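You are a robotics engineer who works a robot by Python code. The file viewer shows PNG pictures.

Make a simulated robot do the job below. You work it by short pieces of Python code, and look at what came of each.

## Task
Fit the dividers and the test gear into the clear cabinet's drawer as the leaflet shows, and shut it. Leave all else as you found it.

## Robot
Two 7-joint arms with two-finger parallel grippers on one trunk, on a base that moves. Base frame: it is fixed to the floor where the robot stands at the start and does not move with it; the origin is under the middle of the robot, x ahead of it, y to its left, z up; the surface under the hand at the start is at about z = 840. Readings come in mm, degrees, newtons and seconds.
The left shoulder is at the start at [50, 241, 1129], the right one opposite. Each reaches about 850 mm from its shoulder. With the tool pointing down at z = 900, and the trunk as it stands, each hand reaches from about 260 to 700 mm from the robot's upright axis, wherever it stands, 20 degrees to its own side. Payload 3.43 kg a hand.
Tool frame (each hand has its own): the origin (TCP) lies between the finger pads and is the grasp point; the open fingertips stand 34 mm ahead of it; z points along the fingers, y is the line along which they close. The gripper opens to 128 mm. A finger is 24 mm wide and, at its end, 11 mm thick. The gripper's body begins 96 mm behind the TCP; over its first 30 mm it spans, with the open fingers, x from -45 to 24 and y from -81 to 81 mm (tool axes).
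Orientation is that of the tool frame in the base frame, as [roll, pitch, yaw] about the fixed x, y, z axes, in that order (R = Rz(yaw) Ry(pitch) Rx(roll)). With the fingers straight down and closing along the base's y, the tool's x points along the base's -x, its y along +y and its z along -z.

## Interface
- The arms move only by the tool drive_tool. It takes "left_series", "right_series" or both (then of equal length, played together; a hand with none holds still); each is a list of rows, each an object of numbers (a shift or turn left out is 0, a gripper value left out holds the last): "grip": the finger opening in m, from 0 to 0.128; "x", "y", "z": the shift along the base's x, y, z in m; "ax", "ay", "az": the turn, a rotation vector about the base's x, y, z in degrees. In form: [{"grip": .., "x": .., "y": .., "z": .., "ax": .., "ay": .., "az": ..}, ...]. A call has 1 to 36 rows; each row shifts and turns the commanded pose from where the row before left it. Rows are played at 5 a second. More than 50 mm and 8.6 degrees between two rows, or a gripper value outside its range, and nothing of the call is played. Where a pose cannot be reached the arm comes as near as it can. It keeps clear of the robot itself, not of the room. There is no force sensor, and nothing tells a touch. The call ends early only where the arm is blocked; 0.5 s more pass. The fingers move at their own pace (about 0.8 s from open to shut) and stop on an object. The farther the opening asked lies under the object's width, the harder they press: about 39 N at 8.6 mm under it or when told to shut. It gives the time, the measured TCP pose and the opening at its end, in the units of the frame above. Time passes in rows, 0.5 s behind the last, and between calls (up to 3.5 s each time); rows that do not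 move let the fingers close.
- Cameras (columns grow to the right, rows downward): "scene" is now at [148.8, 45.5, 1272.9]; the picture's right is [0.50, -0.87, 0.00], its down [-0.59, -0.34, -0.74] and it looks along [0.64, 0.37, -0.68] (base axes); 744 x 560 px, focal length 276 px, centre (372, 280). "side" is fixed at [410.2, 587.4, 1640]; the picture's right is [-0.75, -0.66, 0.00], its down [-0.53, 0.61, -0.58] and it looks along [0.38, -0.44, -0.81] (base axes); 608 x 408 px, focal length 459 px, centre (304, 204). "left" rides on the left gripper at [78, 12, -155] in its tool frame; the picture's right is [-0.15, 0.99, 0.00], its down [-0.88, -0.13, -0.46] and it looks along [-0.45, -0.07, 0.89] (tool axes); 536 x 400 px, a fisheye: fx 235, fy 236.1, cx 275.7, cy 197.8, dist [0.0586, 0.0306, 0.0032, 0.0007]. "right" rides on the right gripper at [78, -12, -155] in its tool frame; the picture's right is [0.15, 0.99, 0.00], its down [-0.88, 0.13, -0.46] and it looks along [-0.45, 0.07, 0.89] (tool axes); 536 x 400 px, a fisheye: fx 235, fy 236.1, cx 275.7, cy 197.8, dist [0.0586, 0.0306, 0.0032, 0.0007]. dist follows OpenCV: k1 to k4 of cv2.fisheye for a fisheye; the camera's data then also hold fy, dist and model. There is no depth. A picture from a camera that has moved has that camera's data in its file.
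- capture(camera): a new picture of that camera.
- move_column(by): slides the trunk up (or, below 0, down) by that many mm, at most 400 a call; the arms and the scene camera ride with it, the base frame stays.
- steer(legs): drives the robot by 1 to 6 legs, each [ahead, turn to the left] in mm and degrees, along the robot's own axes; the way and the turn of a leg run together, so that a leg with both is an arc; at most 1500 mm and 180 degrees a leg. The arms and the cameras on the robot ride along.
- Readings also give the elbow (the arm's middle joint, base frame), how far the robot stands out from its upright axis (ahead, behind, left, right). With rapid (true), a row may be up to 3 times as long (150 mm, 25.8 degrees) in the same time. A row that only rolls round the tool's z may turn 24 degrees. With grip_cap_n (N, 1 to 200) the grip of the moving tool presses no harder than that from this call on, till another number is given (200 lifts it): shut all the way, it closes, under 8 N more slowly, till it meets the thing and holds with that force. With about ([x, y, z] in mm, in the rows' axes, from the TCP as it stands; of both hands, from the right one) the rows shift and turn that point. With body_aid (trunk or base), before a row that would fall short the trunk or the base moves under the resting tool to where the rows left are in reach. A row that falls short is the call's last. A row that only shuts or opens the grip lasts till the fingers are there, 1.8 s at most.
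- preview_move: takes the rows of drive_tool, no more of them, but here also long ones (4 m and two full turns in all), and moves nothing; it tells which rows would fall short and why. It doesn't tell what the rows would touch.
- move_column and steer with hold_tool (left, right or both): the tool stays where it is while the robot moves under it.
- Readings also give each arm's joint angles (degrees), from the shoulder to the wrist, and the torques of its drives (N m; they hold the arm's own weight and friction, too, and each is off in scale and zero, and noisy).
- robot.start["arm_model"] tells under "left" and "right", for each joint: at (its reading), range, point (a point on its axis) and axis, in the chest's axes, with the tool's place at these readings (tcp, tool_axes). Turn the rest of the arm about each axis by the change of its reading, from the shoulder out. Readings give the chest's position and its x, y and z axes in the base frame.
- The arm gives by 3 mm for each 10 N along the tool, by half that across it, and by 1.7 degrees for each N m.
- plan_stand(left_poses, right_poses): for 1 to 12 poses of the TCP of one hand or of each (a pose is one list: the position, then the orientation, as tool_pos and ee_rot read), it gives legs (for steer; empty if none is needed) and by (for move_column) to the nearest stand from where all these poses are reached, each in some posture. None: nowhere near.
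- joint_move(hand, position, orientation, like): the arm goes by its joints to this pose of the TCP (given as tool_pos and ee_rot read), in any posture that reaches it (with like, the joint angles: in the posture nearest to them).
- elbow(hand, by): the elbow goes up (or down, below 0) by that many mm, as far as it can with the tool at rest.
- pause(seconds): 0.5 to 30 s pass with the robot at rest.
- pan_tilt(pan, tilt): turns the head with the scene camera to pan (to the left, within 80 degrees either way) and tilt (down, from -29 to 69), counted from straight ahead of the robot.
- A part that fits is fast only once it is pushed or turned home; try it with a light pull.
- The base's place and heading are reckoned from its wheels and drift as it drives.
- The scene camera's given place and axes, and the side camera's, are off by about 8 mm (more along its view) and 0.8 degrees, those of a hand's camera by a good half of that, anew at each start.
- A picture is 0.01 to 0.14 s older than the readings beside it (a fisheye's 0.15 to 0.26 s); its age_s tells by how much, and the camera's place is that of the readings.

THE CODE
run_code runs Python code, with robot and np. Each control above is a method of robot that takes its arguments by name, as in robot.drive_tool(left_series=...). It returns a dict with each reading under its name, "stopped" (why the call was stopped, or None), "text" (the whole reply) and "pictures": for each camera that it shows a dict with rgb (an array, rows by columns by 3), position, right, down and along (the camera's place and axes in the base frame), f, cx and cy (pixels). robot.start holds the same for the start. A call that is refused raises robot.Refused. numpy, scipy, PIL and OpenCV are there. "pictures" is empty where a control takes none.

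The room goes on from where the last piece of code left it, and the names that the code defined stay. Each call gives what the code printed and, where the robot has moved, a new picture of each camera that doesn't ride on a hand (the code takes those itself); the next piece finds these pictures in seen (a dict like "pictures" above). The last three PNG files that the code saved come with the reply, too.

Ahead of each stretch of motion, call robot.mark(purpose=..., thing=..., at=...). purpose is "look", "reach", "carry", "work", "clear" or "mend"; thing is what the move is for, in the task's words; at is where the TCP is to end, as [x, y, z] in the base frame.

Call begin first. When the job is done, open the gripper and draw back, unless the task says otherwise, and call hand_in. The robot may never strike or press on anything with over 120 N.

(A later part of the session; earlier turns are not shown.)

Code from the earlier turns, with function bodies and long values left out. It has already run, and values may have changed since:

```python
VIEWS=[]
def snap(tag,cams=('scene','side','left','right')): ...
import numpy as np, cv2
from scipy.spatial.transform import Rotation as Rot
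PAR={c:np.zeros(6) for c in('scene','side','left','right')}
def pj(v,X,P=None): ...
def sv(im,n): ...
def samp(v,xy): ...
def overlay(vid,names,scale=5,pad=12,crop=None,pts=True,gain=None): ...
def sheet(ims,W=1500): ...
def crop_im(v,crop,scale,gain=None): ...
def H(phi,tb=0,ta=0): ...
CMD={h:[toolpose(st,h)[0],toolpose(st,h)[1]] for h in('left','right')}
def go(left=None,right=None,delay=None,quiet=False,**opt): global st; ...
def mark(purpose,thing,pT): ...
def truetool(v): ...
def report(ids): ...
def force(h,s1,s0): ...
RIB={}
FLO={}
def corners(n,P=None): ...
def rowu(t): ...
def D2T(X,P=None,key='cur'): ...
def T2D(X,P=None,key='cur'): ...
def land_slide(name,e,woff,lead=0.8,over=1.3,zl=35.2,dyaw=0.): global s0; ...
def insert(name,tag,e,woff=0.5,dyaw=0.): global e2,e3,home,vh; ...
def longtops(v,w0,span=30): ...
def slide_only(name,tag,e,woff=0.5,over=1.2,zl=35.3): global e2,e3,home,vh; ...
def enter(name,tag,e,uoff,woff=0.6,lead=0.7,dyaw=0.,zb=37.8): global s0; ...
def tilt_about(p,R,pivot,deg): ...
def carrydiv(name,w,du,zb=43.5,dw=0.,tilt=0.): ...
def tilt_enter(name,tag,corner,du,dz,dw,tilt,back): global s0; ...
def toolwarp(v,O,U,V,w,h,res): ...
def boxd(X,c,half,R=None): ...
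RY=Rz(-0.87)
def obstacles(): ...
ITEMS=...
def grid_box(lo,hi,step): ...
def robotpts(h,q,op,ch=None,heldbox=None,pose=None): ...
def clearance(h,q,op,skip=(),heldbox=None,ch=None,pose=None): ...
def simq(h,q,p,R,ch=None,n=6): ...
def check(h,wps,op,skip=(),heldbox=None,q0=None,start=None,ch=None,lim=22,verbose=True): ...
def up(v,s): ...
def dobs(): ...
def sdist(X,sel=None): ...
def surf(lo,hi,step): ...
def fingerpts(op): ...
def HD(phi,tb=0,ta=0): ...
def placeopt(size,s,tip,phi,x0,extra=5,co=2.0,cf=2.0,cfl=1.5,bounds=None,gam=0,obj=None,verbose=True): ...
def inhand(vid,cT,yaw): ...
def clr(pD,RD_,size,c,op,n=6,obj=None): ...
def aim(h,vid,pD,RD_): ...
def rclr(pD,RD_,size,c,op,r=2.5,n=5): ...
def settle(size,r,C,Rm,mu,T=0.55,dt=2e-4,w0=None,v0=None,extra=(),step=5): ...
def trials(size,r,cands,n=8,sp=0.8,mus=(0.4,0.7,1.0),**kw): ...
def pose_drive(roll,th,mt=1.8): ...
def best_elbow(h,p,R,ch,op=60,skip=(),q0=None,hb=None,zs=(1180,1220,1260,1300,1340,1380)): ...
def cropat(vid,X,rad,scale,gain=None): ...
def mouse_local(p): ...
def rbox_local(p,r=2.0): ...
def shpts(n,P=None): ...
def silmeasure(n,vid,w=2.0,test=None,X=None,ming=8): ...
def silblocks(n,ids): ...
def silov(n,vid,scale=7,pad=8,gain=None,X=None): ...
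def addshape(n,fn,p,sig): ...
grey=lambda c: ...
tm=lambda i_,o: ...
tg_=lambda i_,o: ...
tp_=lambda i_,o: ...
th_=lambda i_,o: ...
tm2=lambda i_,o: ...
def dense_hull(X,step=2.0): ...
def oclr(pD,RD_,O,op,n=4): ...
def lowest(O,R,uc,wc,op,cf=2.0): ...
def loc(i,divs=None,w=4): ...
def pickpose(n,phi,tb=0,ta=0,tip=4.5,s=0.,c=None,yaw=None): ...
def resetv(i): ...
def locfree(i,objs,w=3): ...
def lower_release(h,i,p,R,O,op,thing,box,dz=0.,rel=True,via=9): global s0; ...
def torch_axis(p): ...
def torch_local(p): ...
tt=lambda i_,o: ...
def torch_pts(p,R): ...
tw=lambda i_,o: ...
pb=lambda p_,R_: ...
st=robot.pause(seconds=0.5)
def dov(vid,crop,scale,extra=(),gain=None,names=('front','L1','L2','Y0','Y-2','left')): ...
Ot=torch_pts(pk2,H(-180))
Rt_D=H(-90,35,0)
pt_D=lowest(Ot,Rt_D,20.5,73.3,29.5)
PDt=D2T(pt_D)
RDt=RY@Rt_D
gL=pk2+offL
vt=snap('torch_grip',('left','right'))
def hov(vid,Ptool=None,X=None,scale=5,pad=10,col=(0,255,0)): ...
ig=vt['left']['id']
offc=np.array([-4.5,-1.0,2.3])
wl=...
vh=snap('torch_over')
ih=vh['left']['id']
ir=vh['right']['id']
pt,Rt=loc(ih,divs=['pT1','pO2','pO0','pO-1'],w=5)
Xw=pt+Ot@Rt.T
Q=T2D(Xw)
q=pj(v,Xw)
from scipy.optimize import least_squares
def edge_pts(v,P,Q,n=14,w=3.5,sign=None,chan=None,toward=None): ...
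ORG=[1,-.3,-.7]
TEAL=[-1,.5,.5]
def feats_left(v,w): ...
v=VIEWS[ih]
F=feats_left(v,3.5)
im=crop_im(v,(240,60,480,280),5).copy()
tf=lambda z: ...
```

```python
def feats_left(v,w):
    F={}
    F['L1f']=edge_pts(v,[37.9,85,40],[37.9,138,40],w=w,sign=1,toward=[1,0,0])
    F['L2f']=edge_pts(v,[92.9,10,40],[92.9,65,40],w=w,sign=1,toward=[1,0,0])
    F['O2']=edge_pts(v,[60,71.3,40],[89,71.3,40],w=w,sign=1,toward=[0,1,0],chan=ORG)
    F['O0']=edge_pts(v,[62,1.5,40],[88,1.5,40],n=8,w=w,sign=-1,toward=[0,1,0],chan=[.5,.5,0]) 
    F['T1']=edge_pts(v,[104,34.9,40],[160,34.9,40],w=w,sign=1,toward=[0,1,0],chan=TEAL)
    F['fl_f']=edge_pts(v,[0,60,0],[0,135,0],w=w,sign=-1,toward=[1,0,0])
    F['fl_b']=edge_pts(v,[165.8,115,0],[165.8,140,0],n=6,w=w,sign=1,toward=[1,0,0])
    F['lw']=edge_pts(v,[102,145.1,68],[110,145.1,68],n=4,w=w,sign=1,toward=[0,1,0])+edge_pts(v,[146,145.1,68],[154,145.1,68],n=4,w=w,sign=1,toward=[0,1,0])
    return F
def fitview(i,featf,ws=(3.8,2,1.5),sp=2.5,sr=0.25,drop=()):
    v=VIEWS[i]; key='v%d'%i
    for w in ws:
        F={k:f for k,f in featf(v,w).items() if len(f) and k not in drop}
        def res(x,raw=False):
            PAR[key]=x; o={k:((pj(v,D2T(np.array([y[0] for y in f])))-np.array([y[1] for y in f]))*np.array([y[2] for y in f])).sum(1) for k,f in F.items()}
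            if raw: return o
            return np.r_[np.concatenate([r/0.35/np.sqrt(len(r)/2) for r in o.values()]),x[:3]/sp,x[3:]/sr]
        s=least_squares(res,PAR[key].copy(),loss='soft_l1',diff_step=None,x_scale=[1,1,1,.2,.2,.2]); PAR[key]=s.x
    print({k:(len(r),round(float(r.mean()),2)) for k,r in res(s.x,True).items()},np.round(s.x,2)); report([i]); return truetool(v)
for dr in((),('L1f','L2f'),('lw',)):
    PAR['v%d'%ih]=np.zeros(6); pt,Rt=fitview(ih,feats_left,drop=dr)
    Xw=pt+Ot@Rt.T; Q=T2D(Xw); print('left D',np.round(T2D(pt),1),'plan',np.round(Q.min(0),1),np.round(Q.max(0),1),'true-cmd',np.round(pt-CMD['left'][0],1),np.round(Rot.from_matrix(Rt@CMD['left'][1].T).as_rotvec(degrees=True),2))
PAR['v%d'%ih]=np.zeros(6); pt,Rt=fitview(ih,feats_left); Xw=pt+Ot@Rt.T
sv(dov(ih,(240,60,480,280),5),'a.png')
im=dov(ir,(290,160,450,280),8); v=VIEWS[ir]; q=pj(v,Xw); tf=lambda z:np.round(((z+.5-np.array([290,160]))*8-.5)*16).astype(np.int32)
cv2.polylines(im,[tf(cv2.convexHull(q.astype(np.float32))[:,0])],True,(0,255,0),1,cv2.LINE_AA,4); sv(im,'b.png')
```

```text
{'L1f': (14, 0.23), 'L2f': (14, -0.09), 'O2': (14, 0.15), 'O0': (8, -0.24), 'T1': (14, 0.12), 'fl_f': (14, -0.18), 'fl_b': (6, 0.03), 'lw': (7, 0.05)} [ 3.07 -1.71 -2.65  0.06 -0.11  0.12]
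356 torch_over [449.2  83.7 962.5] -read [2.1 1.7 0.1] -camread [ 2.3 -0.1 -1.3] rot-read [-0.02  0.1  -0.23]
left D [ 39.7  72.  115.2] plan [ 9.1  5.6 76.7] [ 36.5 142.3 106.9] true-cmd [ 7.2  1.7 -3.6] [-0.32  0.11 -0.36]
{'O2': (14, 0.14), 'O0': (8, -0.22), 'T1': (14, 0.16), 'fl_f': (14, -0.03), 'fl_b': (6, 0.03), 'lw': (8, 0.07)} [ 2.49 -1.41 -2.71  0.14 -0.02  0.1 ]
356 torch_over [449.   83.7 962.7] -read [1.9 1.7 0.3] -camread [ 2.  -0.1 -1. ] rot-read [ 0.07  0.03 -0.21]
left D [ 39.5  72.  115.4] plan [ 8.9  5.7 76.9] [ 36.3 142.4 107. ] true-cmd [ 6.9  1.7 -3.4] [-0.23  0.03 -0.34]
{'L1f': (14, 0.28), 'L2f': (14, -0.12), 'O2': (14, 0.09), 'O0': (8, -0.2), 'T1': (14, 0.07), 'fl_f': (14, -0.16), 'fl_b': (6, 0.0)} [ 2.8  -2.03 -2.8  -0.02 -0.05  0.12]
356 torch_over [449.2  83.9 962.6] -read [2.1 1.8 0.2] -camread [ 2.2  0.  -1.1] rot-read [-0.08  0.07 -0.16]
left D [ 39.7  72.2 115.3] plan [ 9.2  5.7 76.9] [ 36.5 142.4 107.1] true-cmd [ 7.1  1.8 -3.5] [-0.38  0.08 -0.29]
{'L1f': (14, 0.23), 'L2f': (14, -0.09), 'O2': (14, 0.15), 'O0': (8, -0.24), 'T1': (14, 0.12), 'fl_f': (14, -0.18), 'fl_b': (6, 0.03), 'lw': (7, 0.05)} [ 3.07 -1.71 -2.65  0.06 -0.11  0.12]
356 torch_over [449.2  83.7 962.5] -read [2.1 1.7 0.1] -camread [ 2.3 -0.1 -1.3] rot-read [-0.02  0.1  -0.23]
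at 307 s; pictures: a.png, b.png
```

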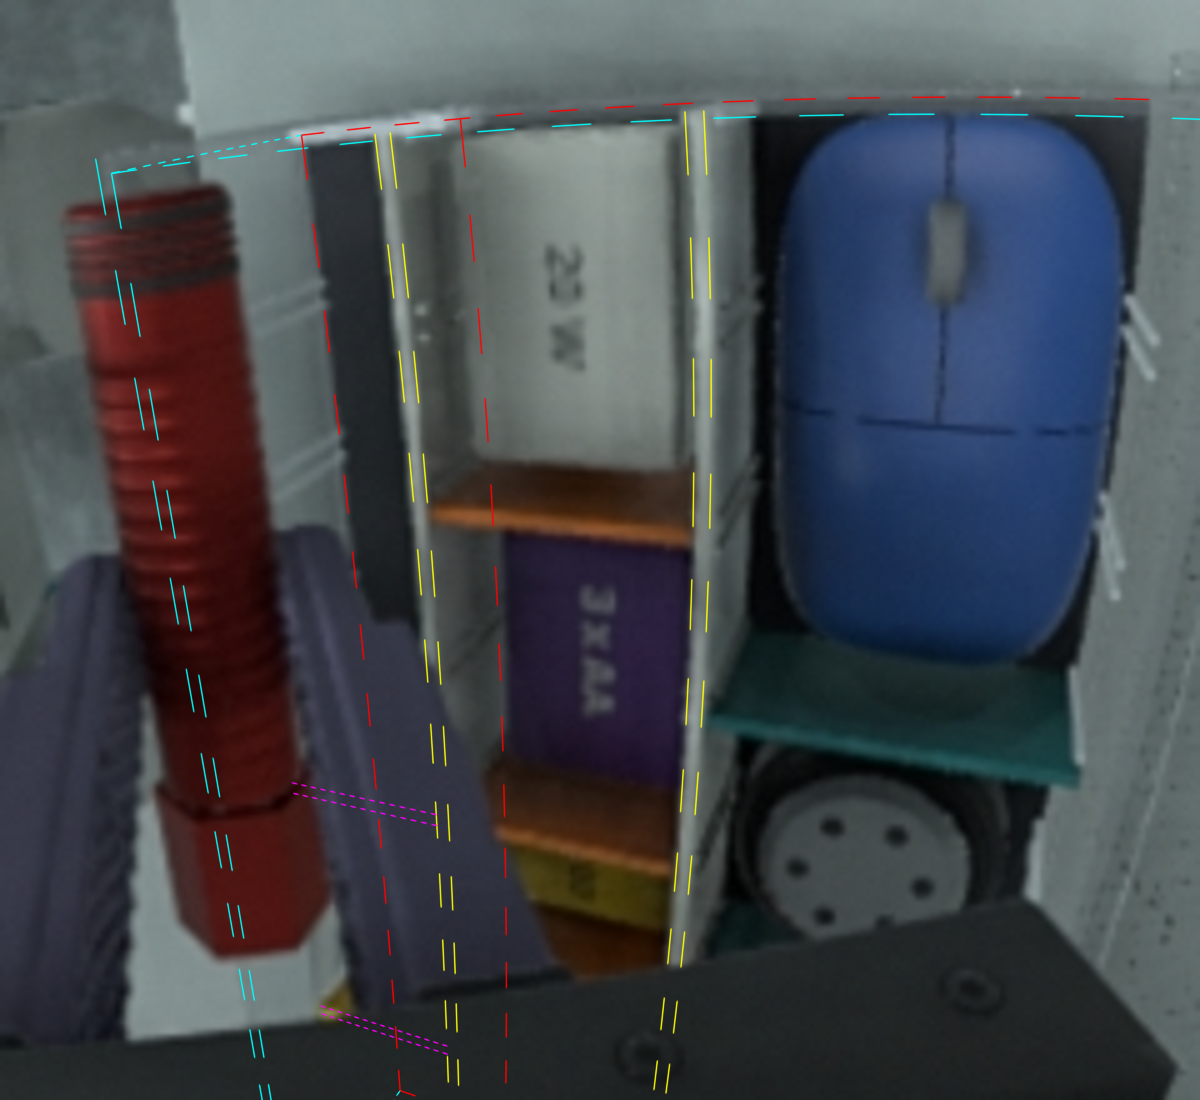

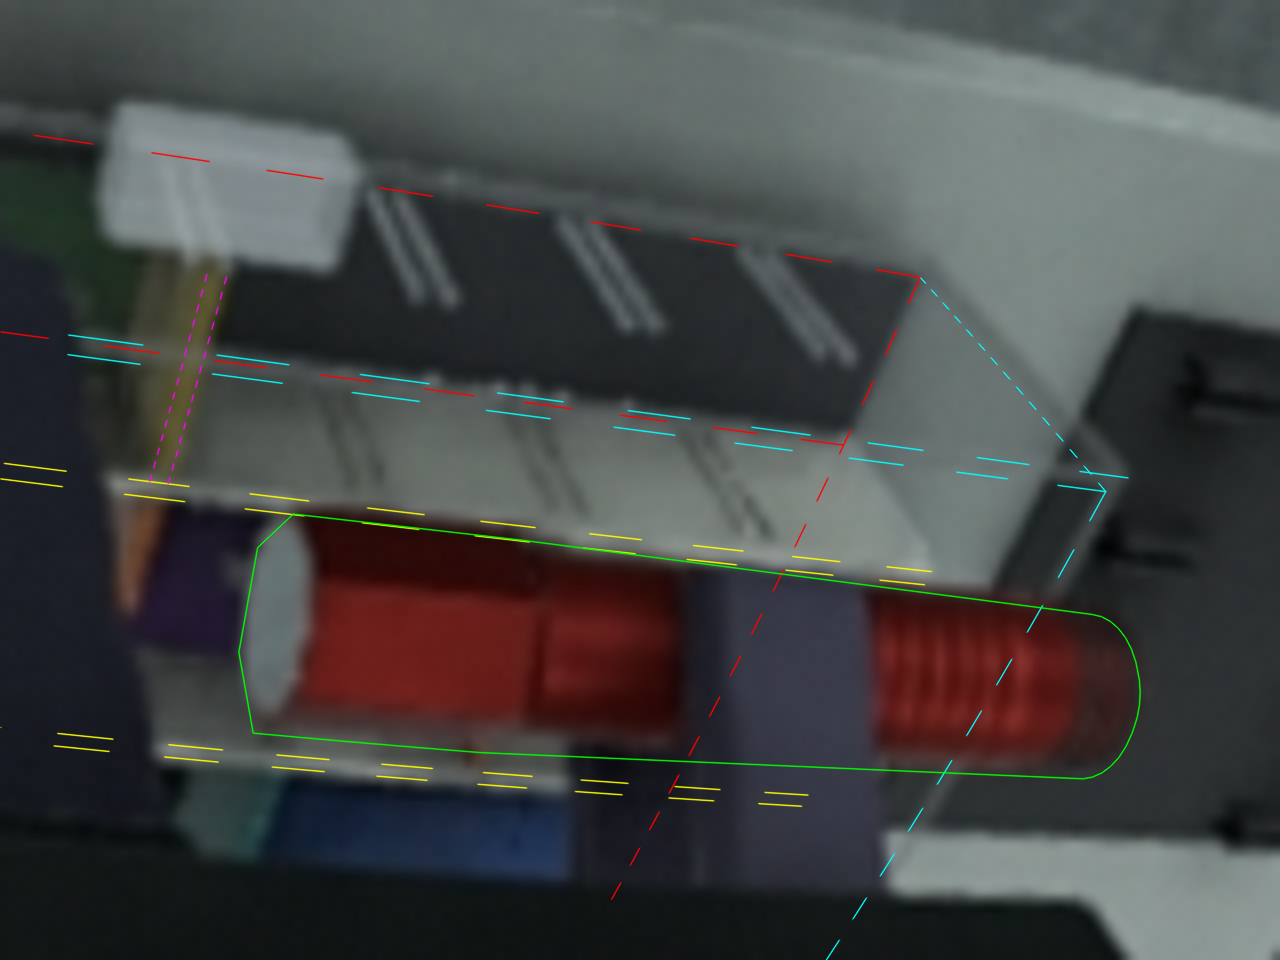

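```python
tgt=pt_D+np.array([0.2,0.3,0.6])
pa,Ra=aim('left',ih,tgt,Rt_D); print(np.round(pa-CMD['left'][0],1))
s0=st
go(left=[dict(p=pa+[0,0,9],R=Ra,v=12),dict(p=pa,v=9),dict(n=2)])
print('force',np.round(force('left',st,s0)[:3],1))
vl_=snap('torch_low',('left','right')); il=vl_['left']['id']; ir2=vl_['right']['id']
def feats_left2(v,w):
    F={}
    F['L1f']=edge_pts(v,[37.9,105,40],[37.9,138,40],w=w,sign=1,toward=[1,0,0])
    F['L2f']=edge_pts(v,[92.9,25,40],[92.9,65,40],w=w,sign=1,toward=[1,0,0])
    F['O2']=edge_pts(v,[68,71.3,40],[89,71.3,40],w=w,sign=1,toward=[0,1,0],chan=ORG)
    F['T1']=edge_pts(v,[104,34.9,40],[160,34.9,40],w=w,sign=1,toward=[0,1,0],chan=TEAL)
    F['fl_f']=edge_pts(v,[0,95,0],[0,135,0],w=w,sign=-1,toward=[1,0,0])
    F['fl_b']=edge_pts(v,[165.8,118,0],[165.8,138,0],n=6,w=w,sign=1,toward=[1,0,0])
    F['lw']=edge_pts(v,[102,145.1,68],[110,145.1,68],n=4,w=w,sign=1,toward=[0,1,0])+edge_pts(v,[146,145.1,68],[154,145.1,68],n=4,w=w,sign=1,toward=[0,1,0])
    return F
PAR['v%d'%il]=PAR['v%d'%ih].copy(); pt,Rt=fitview(il,feats_left2,ws=(3,2,1.5))
Xw=pt+Ot@Rt.T; Q=T2D(Xw); print('left D',np.round(T2D(pt),1),'tgt',np.round(tgt,1),'plan',np.round(Q.min(0),1),np.round(Q.max(0),1),oclr(T2D(pt),RY.T@Rt,Ot,30))
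sv(dov(il,(240,60,500,280),5),'a.png')
loc(ir2,divs=['pO2','pO0','pY0'],w=4)
im=dov(ir2,(290,160,450,280),8); v=VIEWS[ir2]; q=pj(v,Xw); tf=lambda z:np.round(((z+.5-np.array([290,160]))*8-.5)*16).astype(np.int32)
cv2.polylines(im,[tf(cv2.convexHull(q.astype(np.float32))[:,0])],True,(0,255,0),1,cv2.LINE_AA,4); sv(im,'b.png')
```

```text
[ -2.5  -0.4 -28.1]
left cmd [439.6  81.7 938. ] err [ 2.5  1.5 -1.7] [-0.12  0.11 -0.09] open 25.1 q [92, 22, -108, 89, 123, -89, -30] elb [ 445.  334. 1219.] tq [10.42, -0.29, 6.44, 0.3, 0.39, -0.57, 0.14]
force [-0.5  0.3 -0.8]
{'L1f': (14, 0.22), 'L2f': (14, -0.06), 'O2': (14, 0.06), 'T1': (14, -0.02), 'fl_f': (14, -0.24), 'fl_b': (6, 0.04), 'lw': (6, -0.02)} [ 3.91 -0.27 -1.99  0.11 -0.08  0.08]
358 torch_low [445.6  83.  935.5] -read [ 3.6 -0.2 -0.8] -camread [ 1.9 -1.3 -1.1] rot-read [ 0.08  0.03 -0.19]
left D [36.2 71.2 88.2] tgt [37.3 71.6 87.1] plan [ 6.   5.  49.3] [ 33.3 141.6  79.2] ([('left', 3.5), ('front', 6.0), ('Y0', 9.9), ('L1', 16.6)], [('f:front', 2.9), ('f:L1', 5.6), ('f:O2', 6.6)])
359 torch_low [369.7 -43.9 974.7] -read [ 0.6 -1.9 -0.8] -camread [ 1.6 -1.  -1.3] rot-read [ 0.09 -0.15  0.06]
true-cmd [-0.3  1.1 -0.3] [0.39 0.05 0.65]
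at 309 s; pictures: scene, side, a.png, b.png
```

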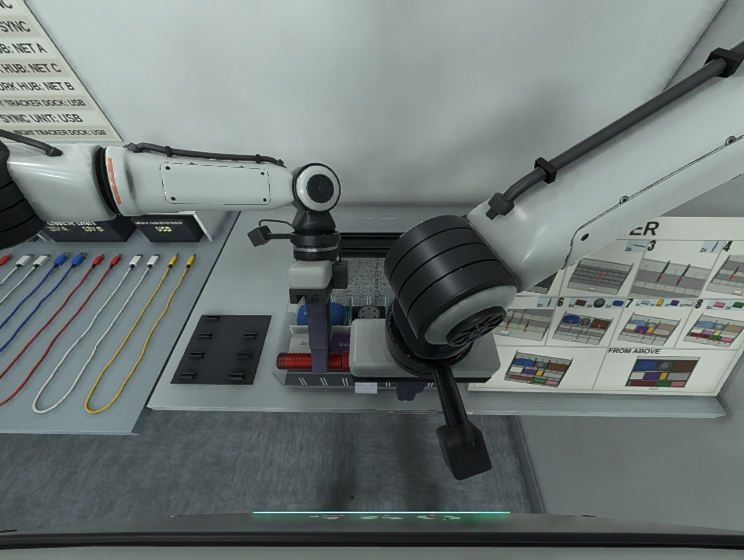

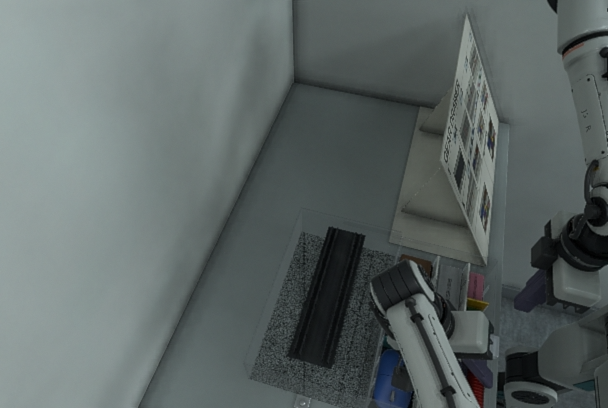

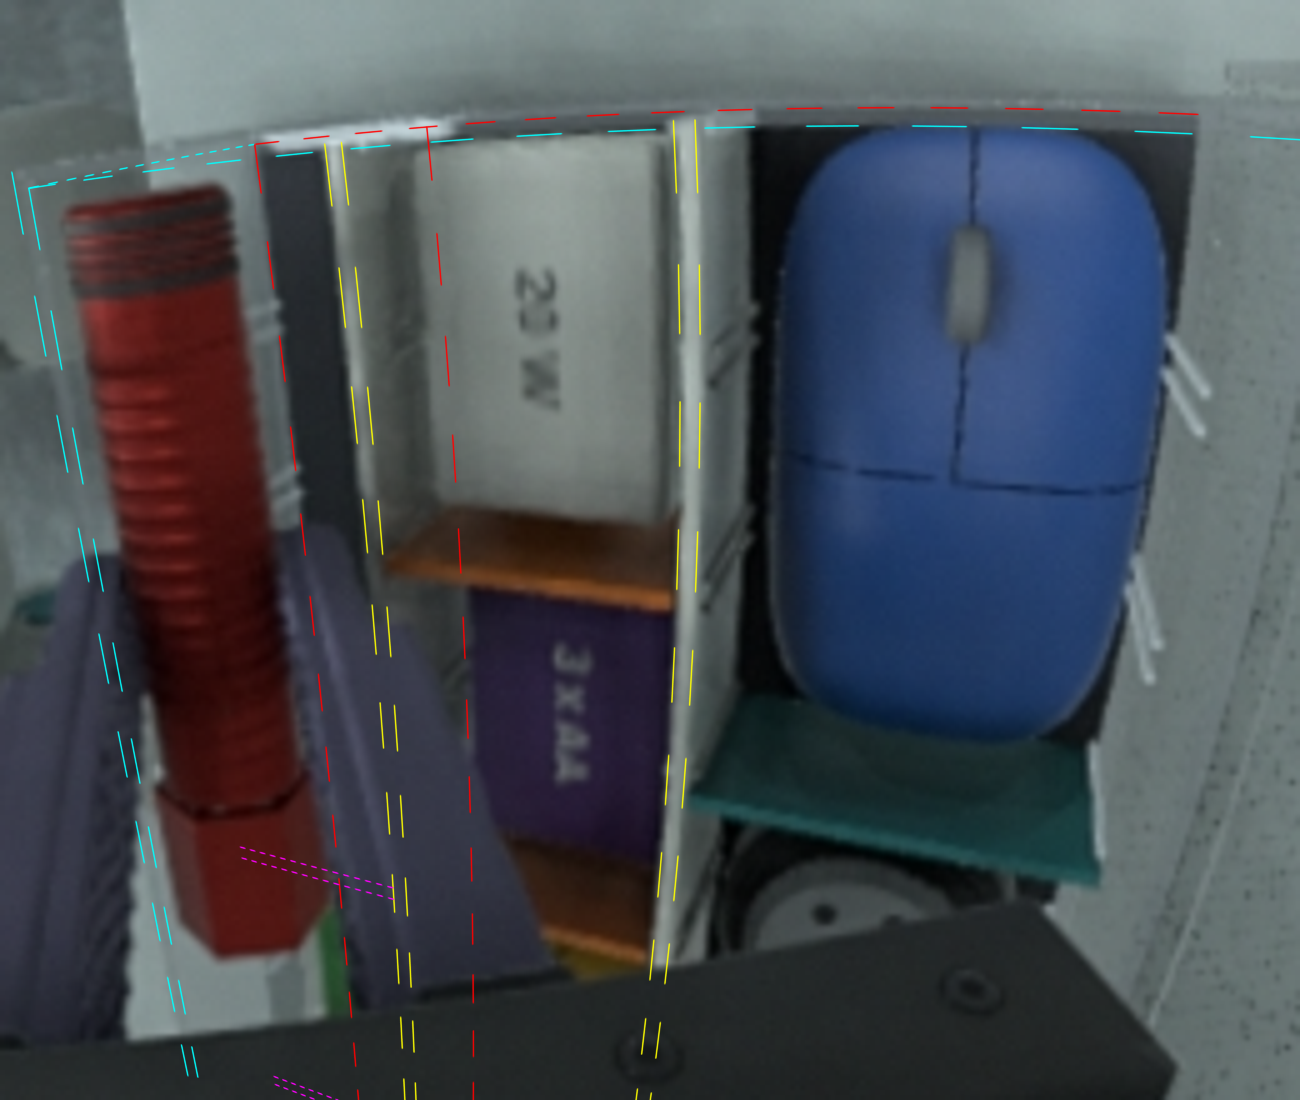

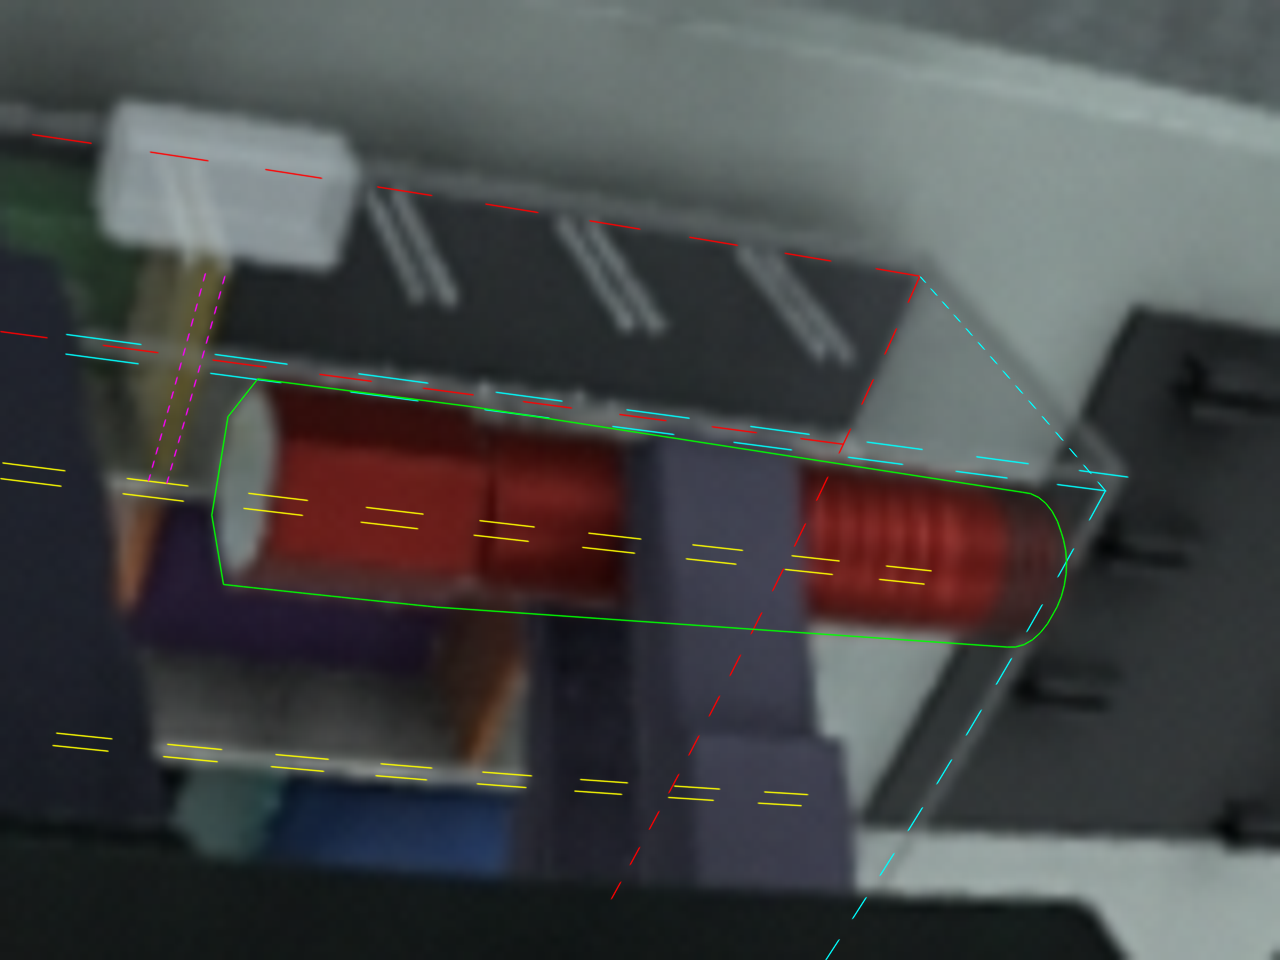

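```python
mark('clear','torch',CMD['left'][0]+[60,70,100])
go(left=[dict(g=31.5),dict(n=2)])
vr_=snap('torch_rel',('left','right'))
sv(np.array(up(vr_['left'],2.5)),'a.png'); sv(crop_im(vr_['right'],(180,140,450,290),5),'b.png')
```

```text
left cmd [439.6  81.7 938. ] err [ 2.6  1.7 -1.5] [-0.12  0.11 -0.09] open 31.0 q [92, 22, -108, 89, 123, -89, -30] elb [ 445.  334. 1219.] tq [9.74, -0.72, 6.16, -0.28, 0.35, -0.53, 0.11]
at 310 s; pictures: scene, side, a.png, b.png
```

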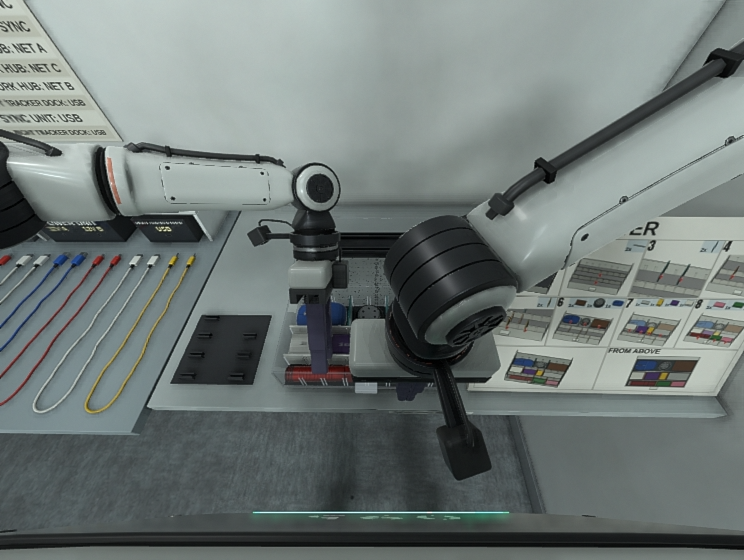

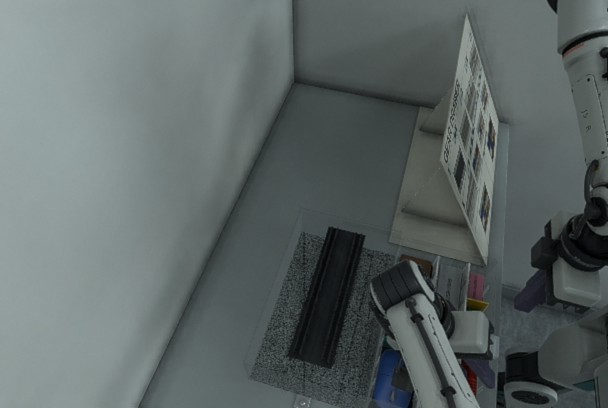

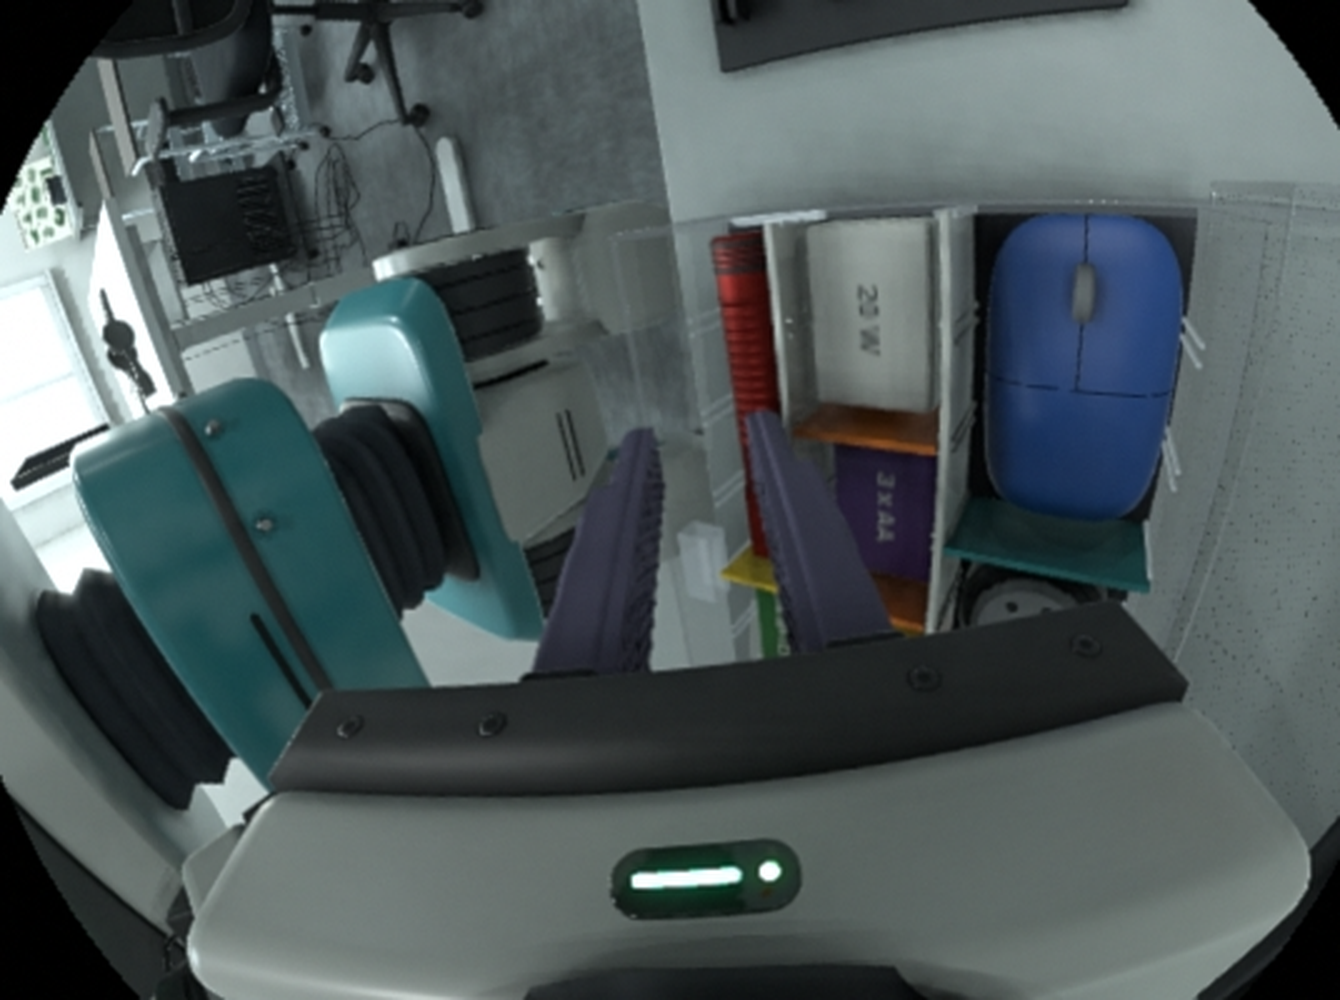

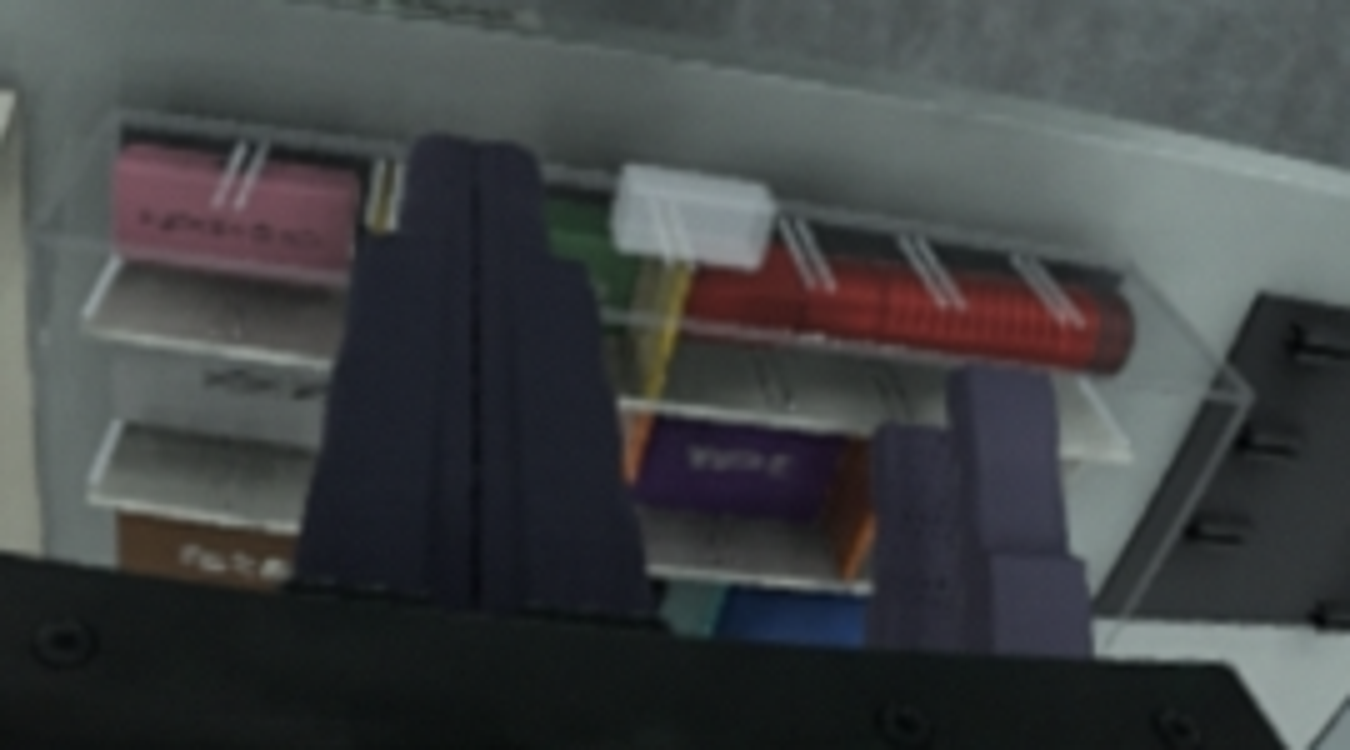

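```python
c0=CMD['left'][0].copy(); zl=CMD['left'][1][:,2]
PLf=np.array([470.,270,1035]); RLf=RY@H(-90,15)
wl=[dict(p=c0+[14,0,38],v=22,r=6),dict(p=c0+[24,70,80],R=RY@H(-90,27),g=70,r=12),dict(p=PLf,R=RLf)]
ITEMS.pop('torch',None)
check('left',wl,31,lim=25)
mark('clear','torch',PLf)
go(left=wl)
vf=snap('filled')
sv(crop_im(vf['scene'],(250,270,730,420),3),'a.png'); sv(crop_im(vf['side'],(360,230,520,408),7),'b.png'); sv(np.array(up(vf['left'],2.5)),'c.png')
```

```text
left 7 rows; ik err 0.0 q [110, 57, -107, 110, 112, -97, -40] elbow [ 325.  488. 1276.] 
    [('finger', 'L1', 17.2, 0), ('finger', 'O2', 17.9, 0), ('finger', 'dfront', 19.2, 0)]
left cmd [ 470.  270. 1035.] err [ 6.4  3.5 -0.1] [-0.3  -0.3   0.17] open 70.0 q [109, 57, -106, 108, 111, -96, -41] elb [ 324.  490. 1274.] tq [7.53, -2.45, 6.06, -1.36, -0.05, -0.47, 0.08]
at 311 s; pictures: scene, side, a.png, b.png, c.png
```

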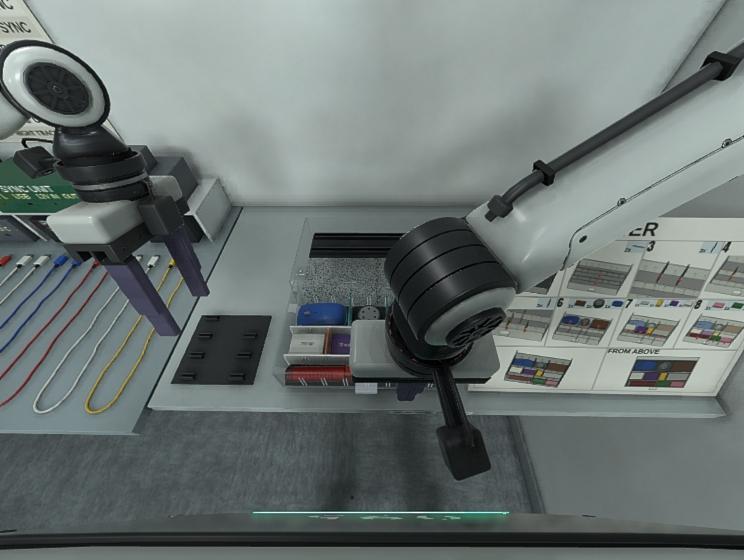

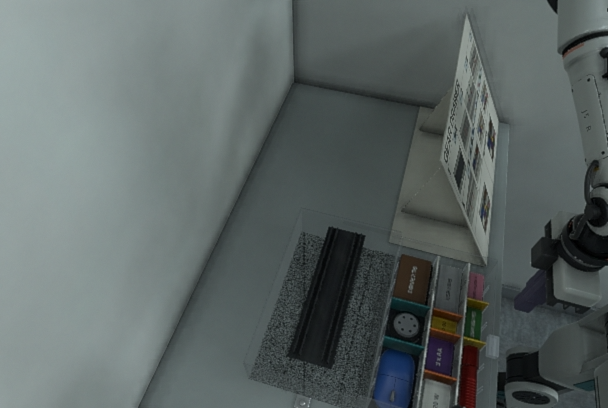

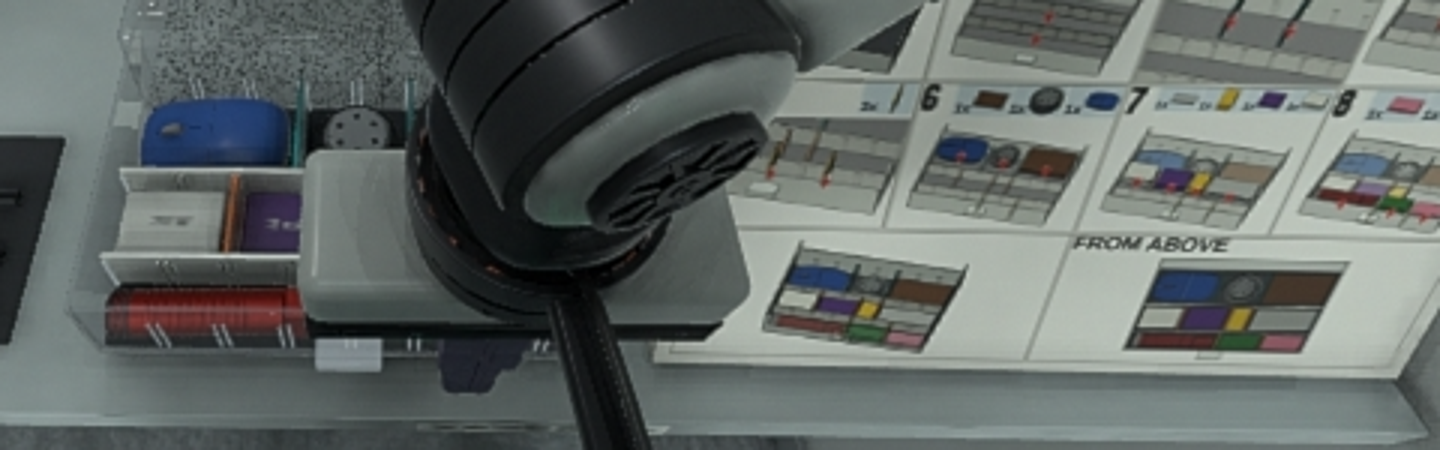

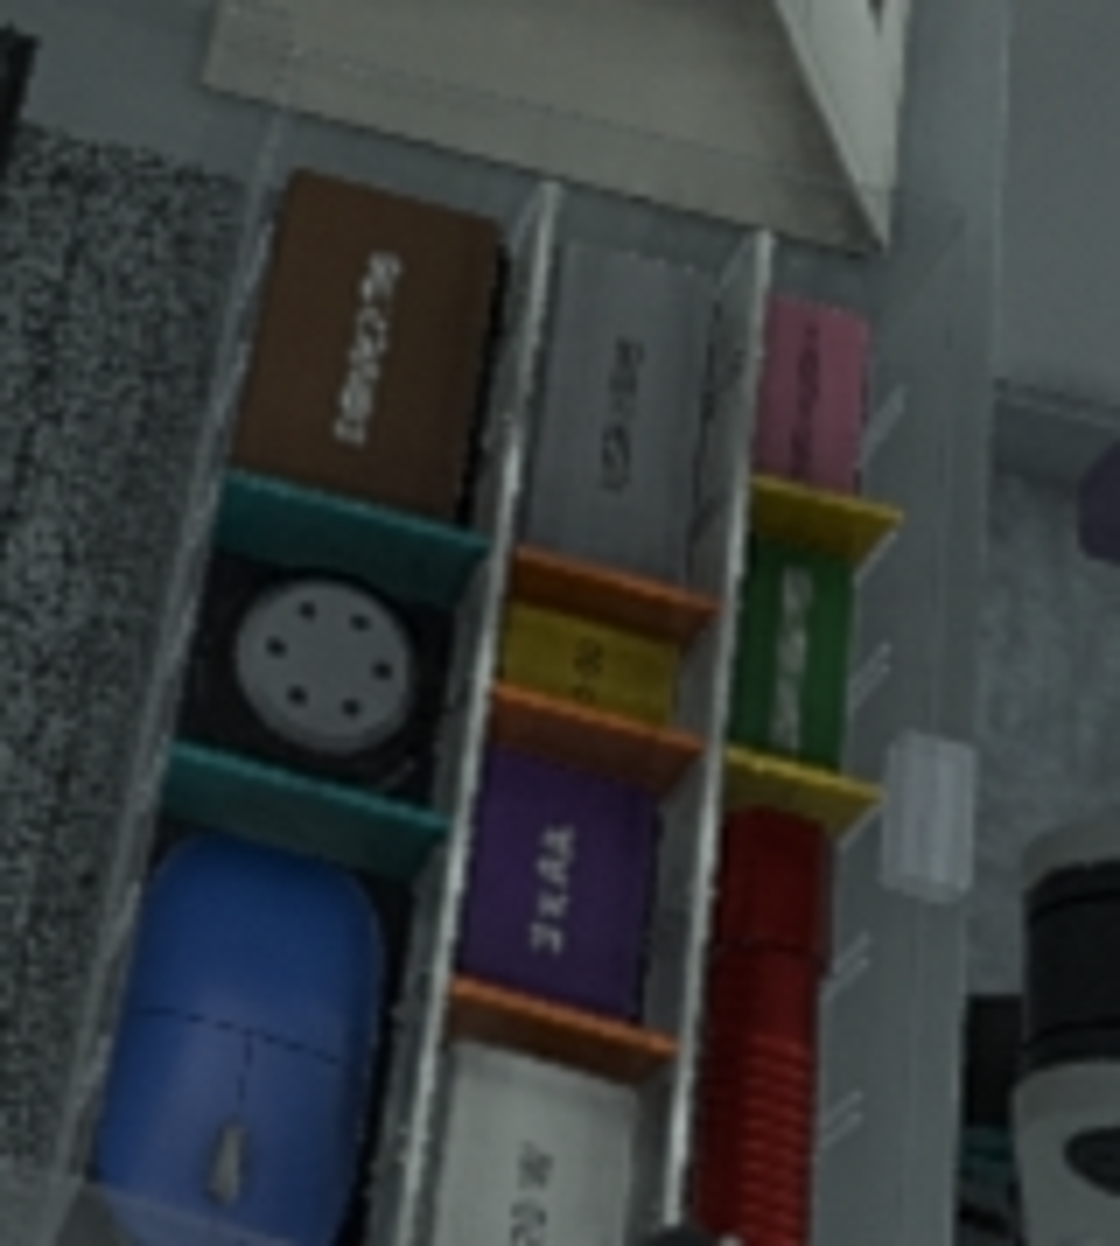

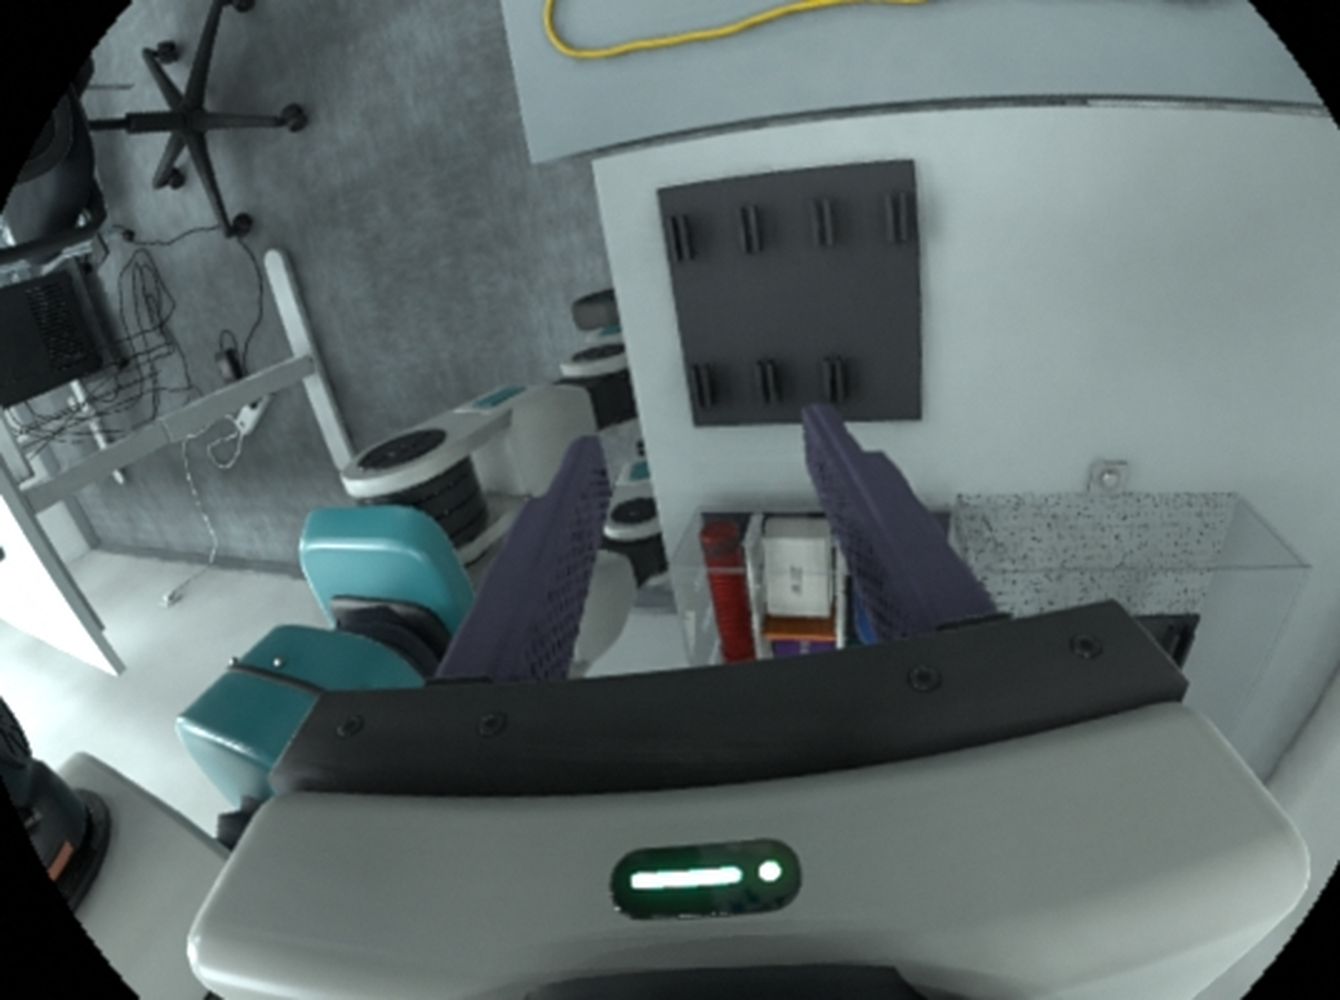

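```python
P1=np.array([367.5,12.3,902.3]); RP=RY@H(0,0)
wr=[dict(p=P1+[0,-14,32],R=RP,r=8,v=34),dict(p=P1,v=20),dict(n=1)]
check('right',wr,0.5,lim=25)
mark('reach','drawer handle',P1)
go(right=wr)
vp=snap('push0',('right','side','scene')); ip=vp['right']['id']
pt,Rt=loc(ip,divs=['pO2','pO0','pY0','pY-2'],w=4)
print('true D',np.round(T2D(pt),1))
HB=np.array([[u_,w_,z_] for u_ in(-20,-3) for w_ in(-18,18) for z_ in(27.7,39.7)])
sv(dov(ip,(150,110,450,290),5,extra=[D2T(HB)]),'a.png')
sd0=[i for i,v in (VIEWS.items() if isinstance(VIEWS,dict) else enumerate(VIEWS)) if v['cam']=='side'][:4]; print(sd0,[VIEWS[i]['tag'] for i in sd0])
sv(sheet([crop_im(VIEWS[sd0[0]],(340,200,460,408),5),crop_im(vp['side'],(440,230,560,408),5)]),'b.png')
```

```text
right 5 rows; ik err 0.0 q [103, 2, -116, 119, 90, -61, 115] elbow [ 456. -236. 1283.] 
    [('finger', 'dfront', 24.3, 1)]
right cmd [367.5  12.3 902.3] err [-1.   1.4 -0.8] [ 0.1  -0.    0.67] open 0.0 q [104, 1, -116, 119, 90, -61, 114] elb [ 455. -236. 1285.] tq [13.38, 2.38, 5.46, 1.16, -0.35, 0.27, -0.21]
366 push0 [365.4  13.2 903.3] -read [-1.1 -0.5  1.8] -camread [-0.2 -1.3  0.9] rot-read [ 0.15 -0.13 -0.08]
true-cmd [-2.1  0.9  1. ] [ 0.25 -0.13  0.59]
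true D [-43.    0.3  56. ]
[1, 6, 10, 18] ['start', 'up', 'standA', 'puck_park']
at 313 s; pictures: scene, side, a.png, b.png
```

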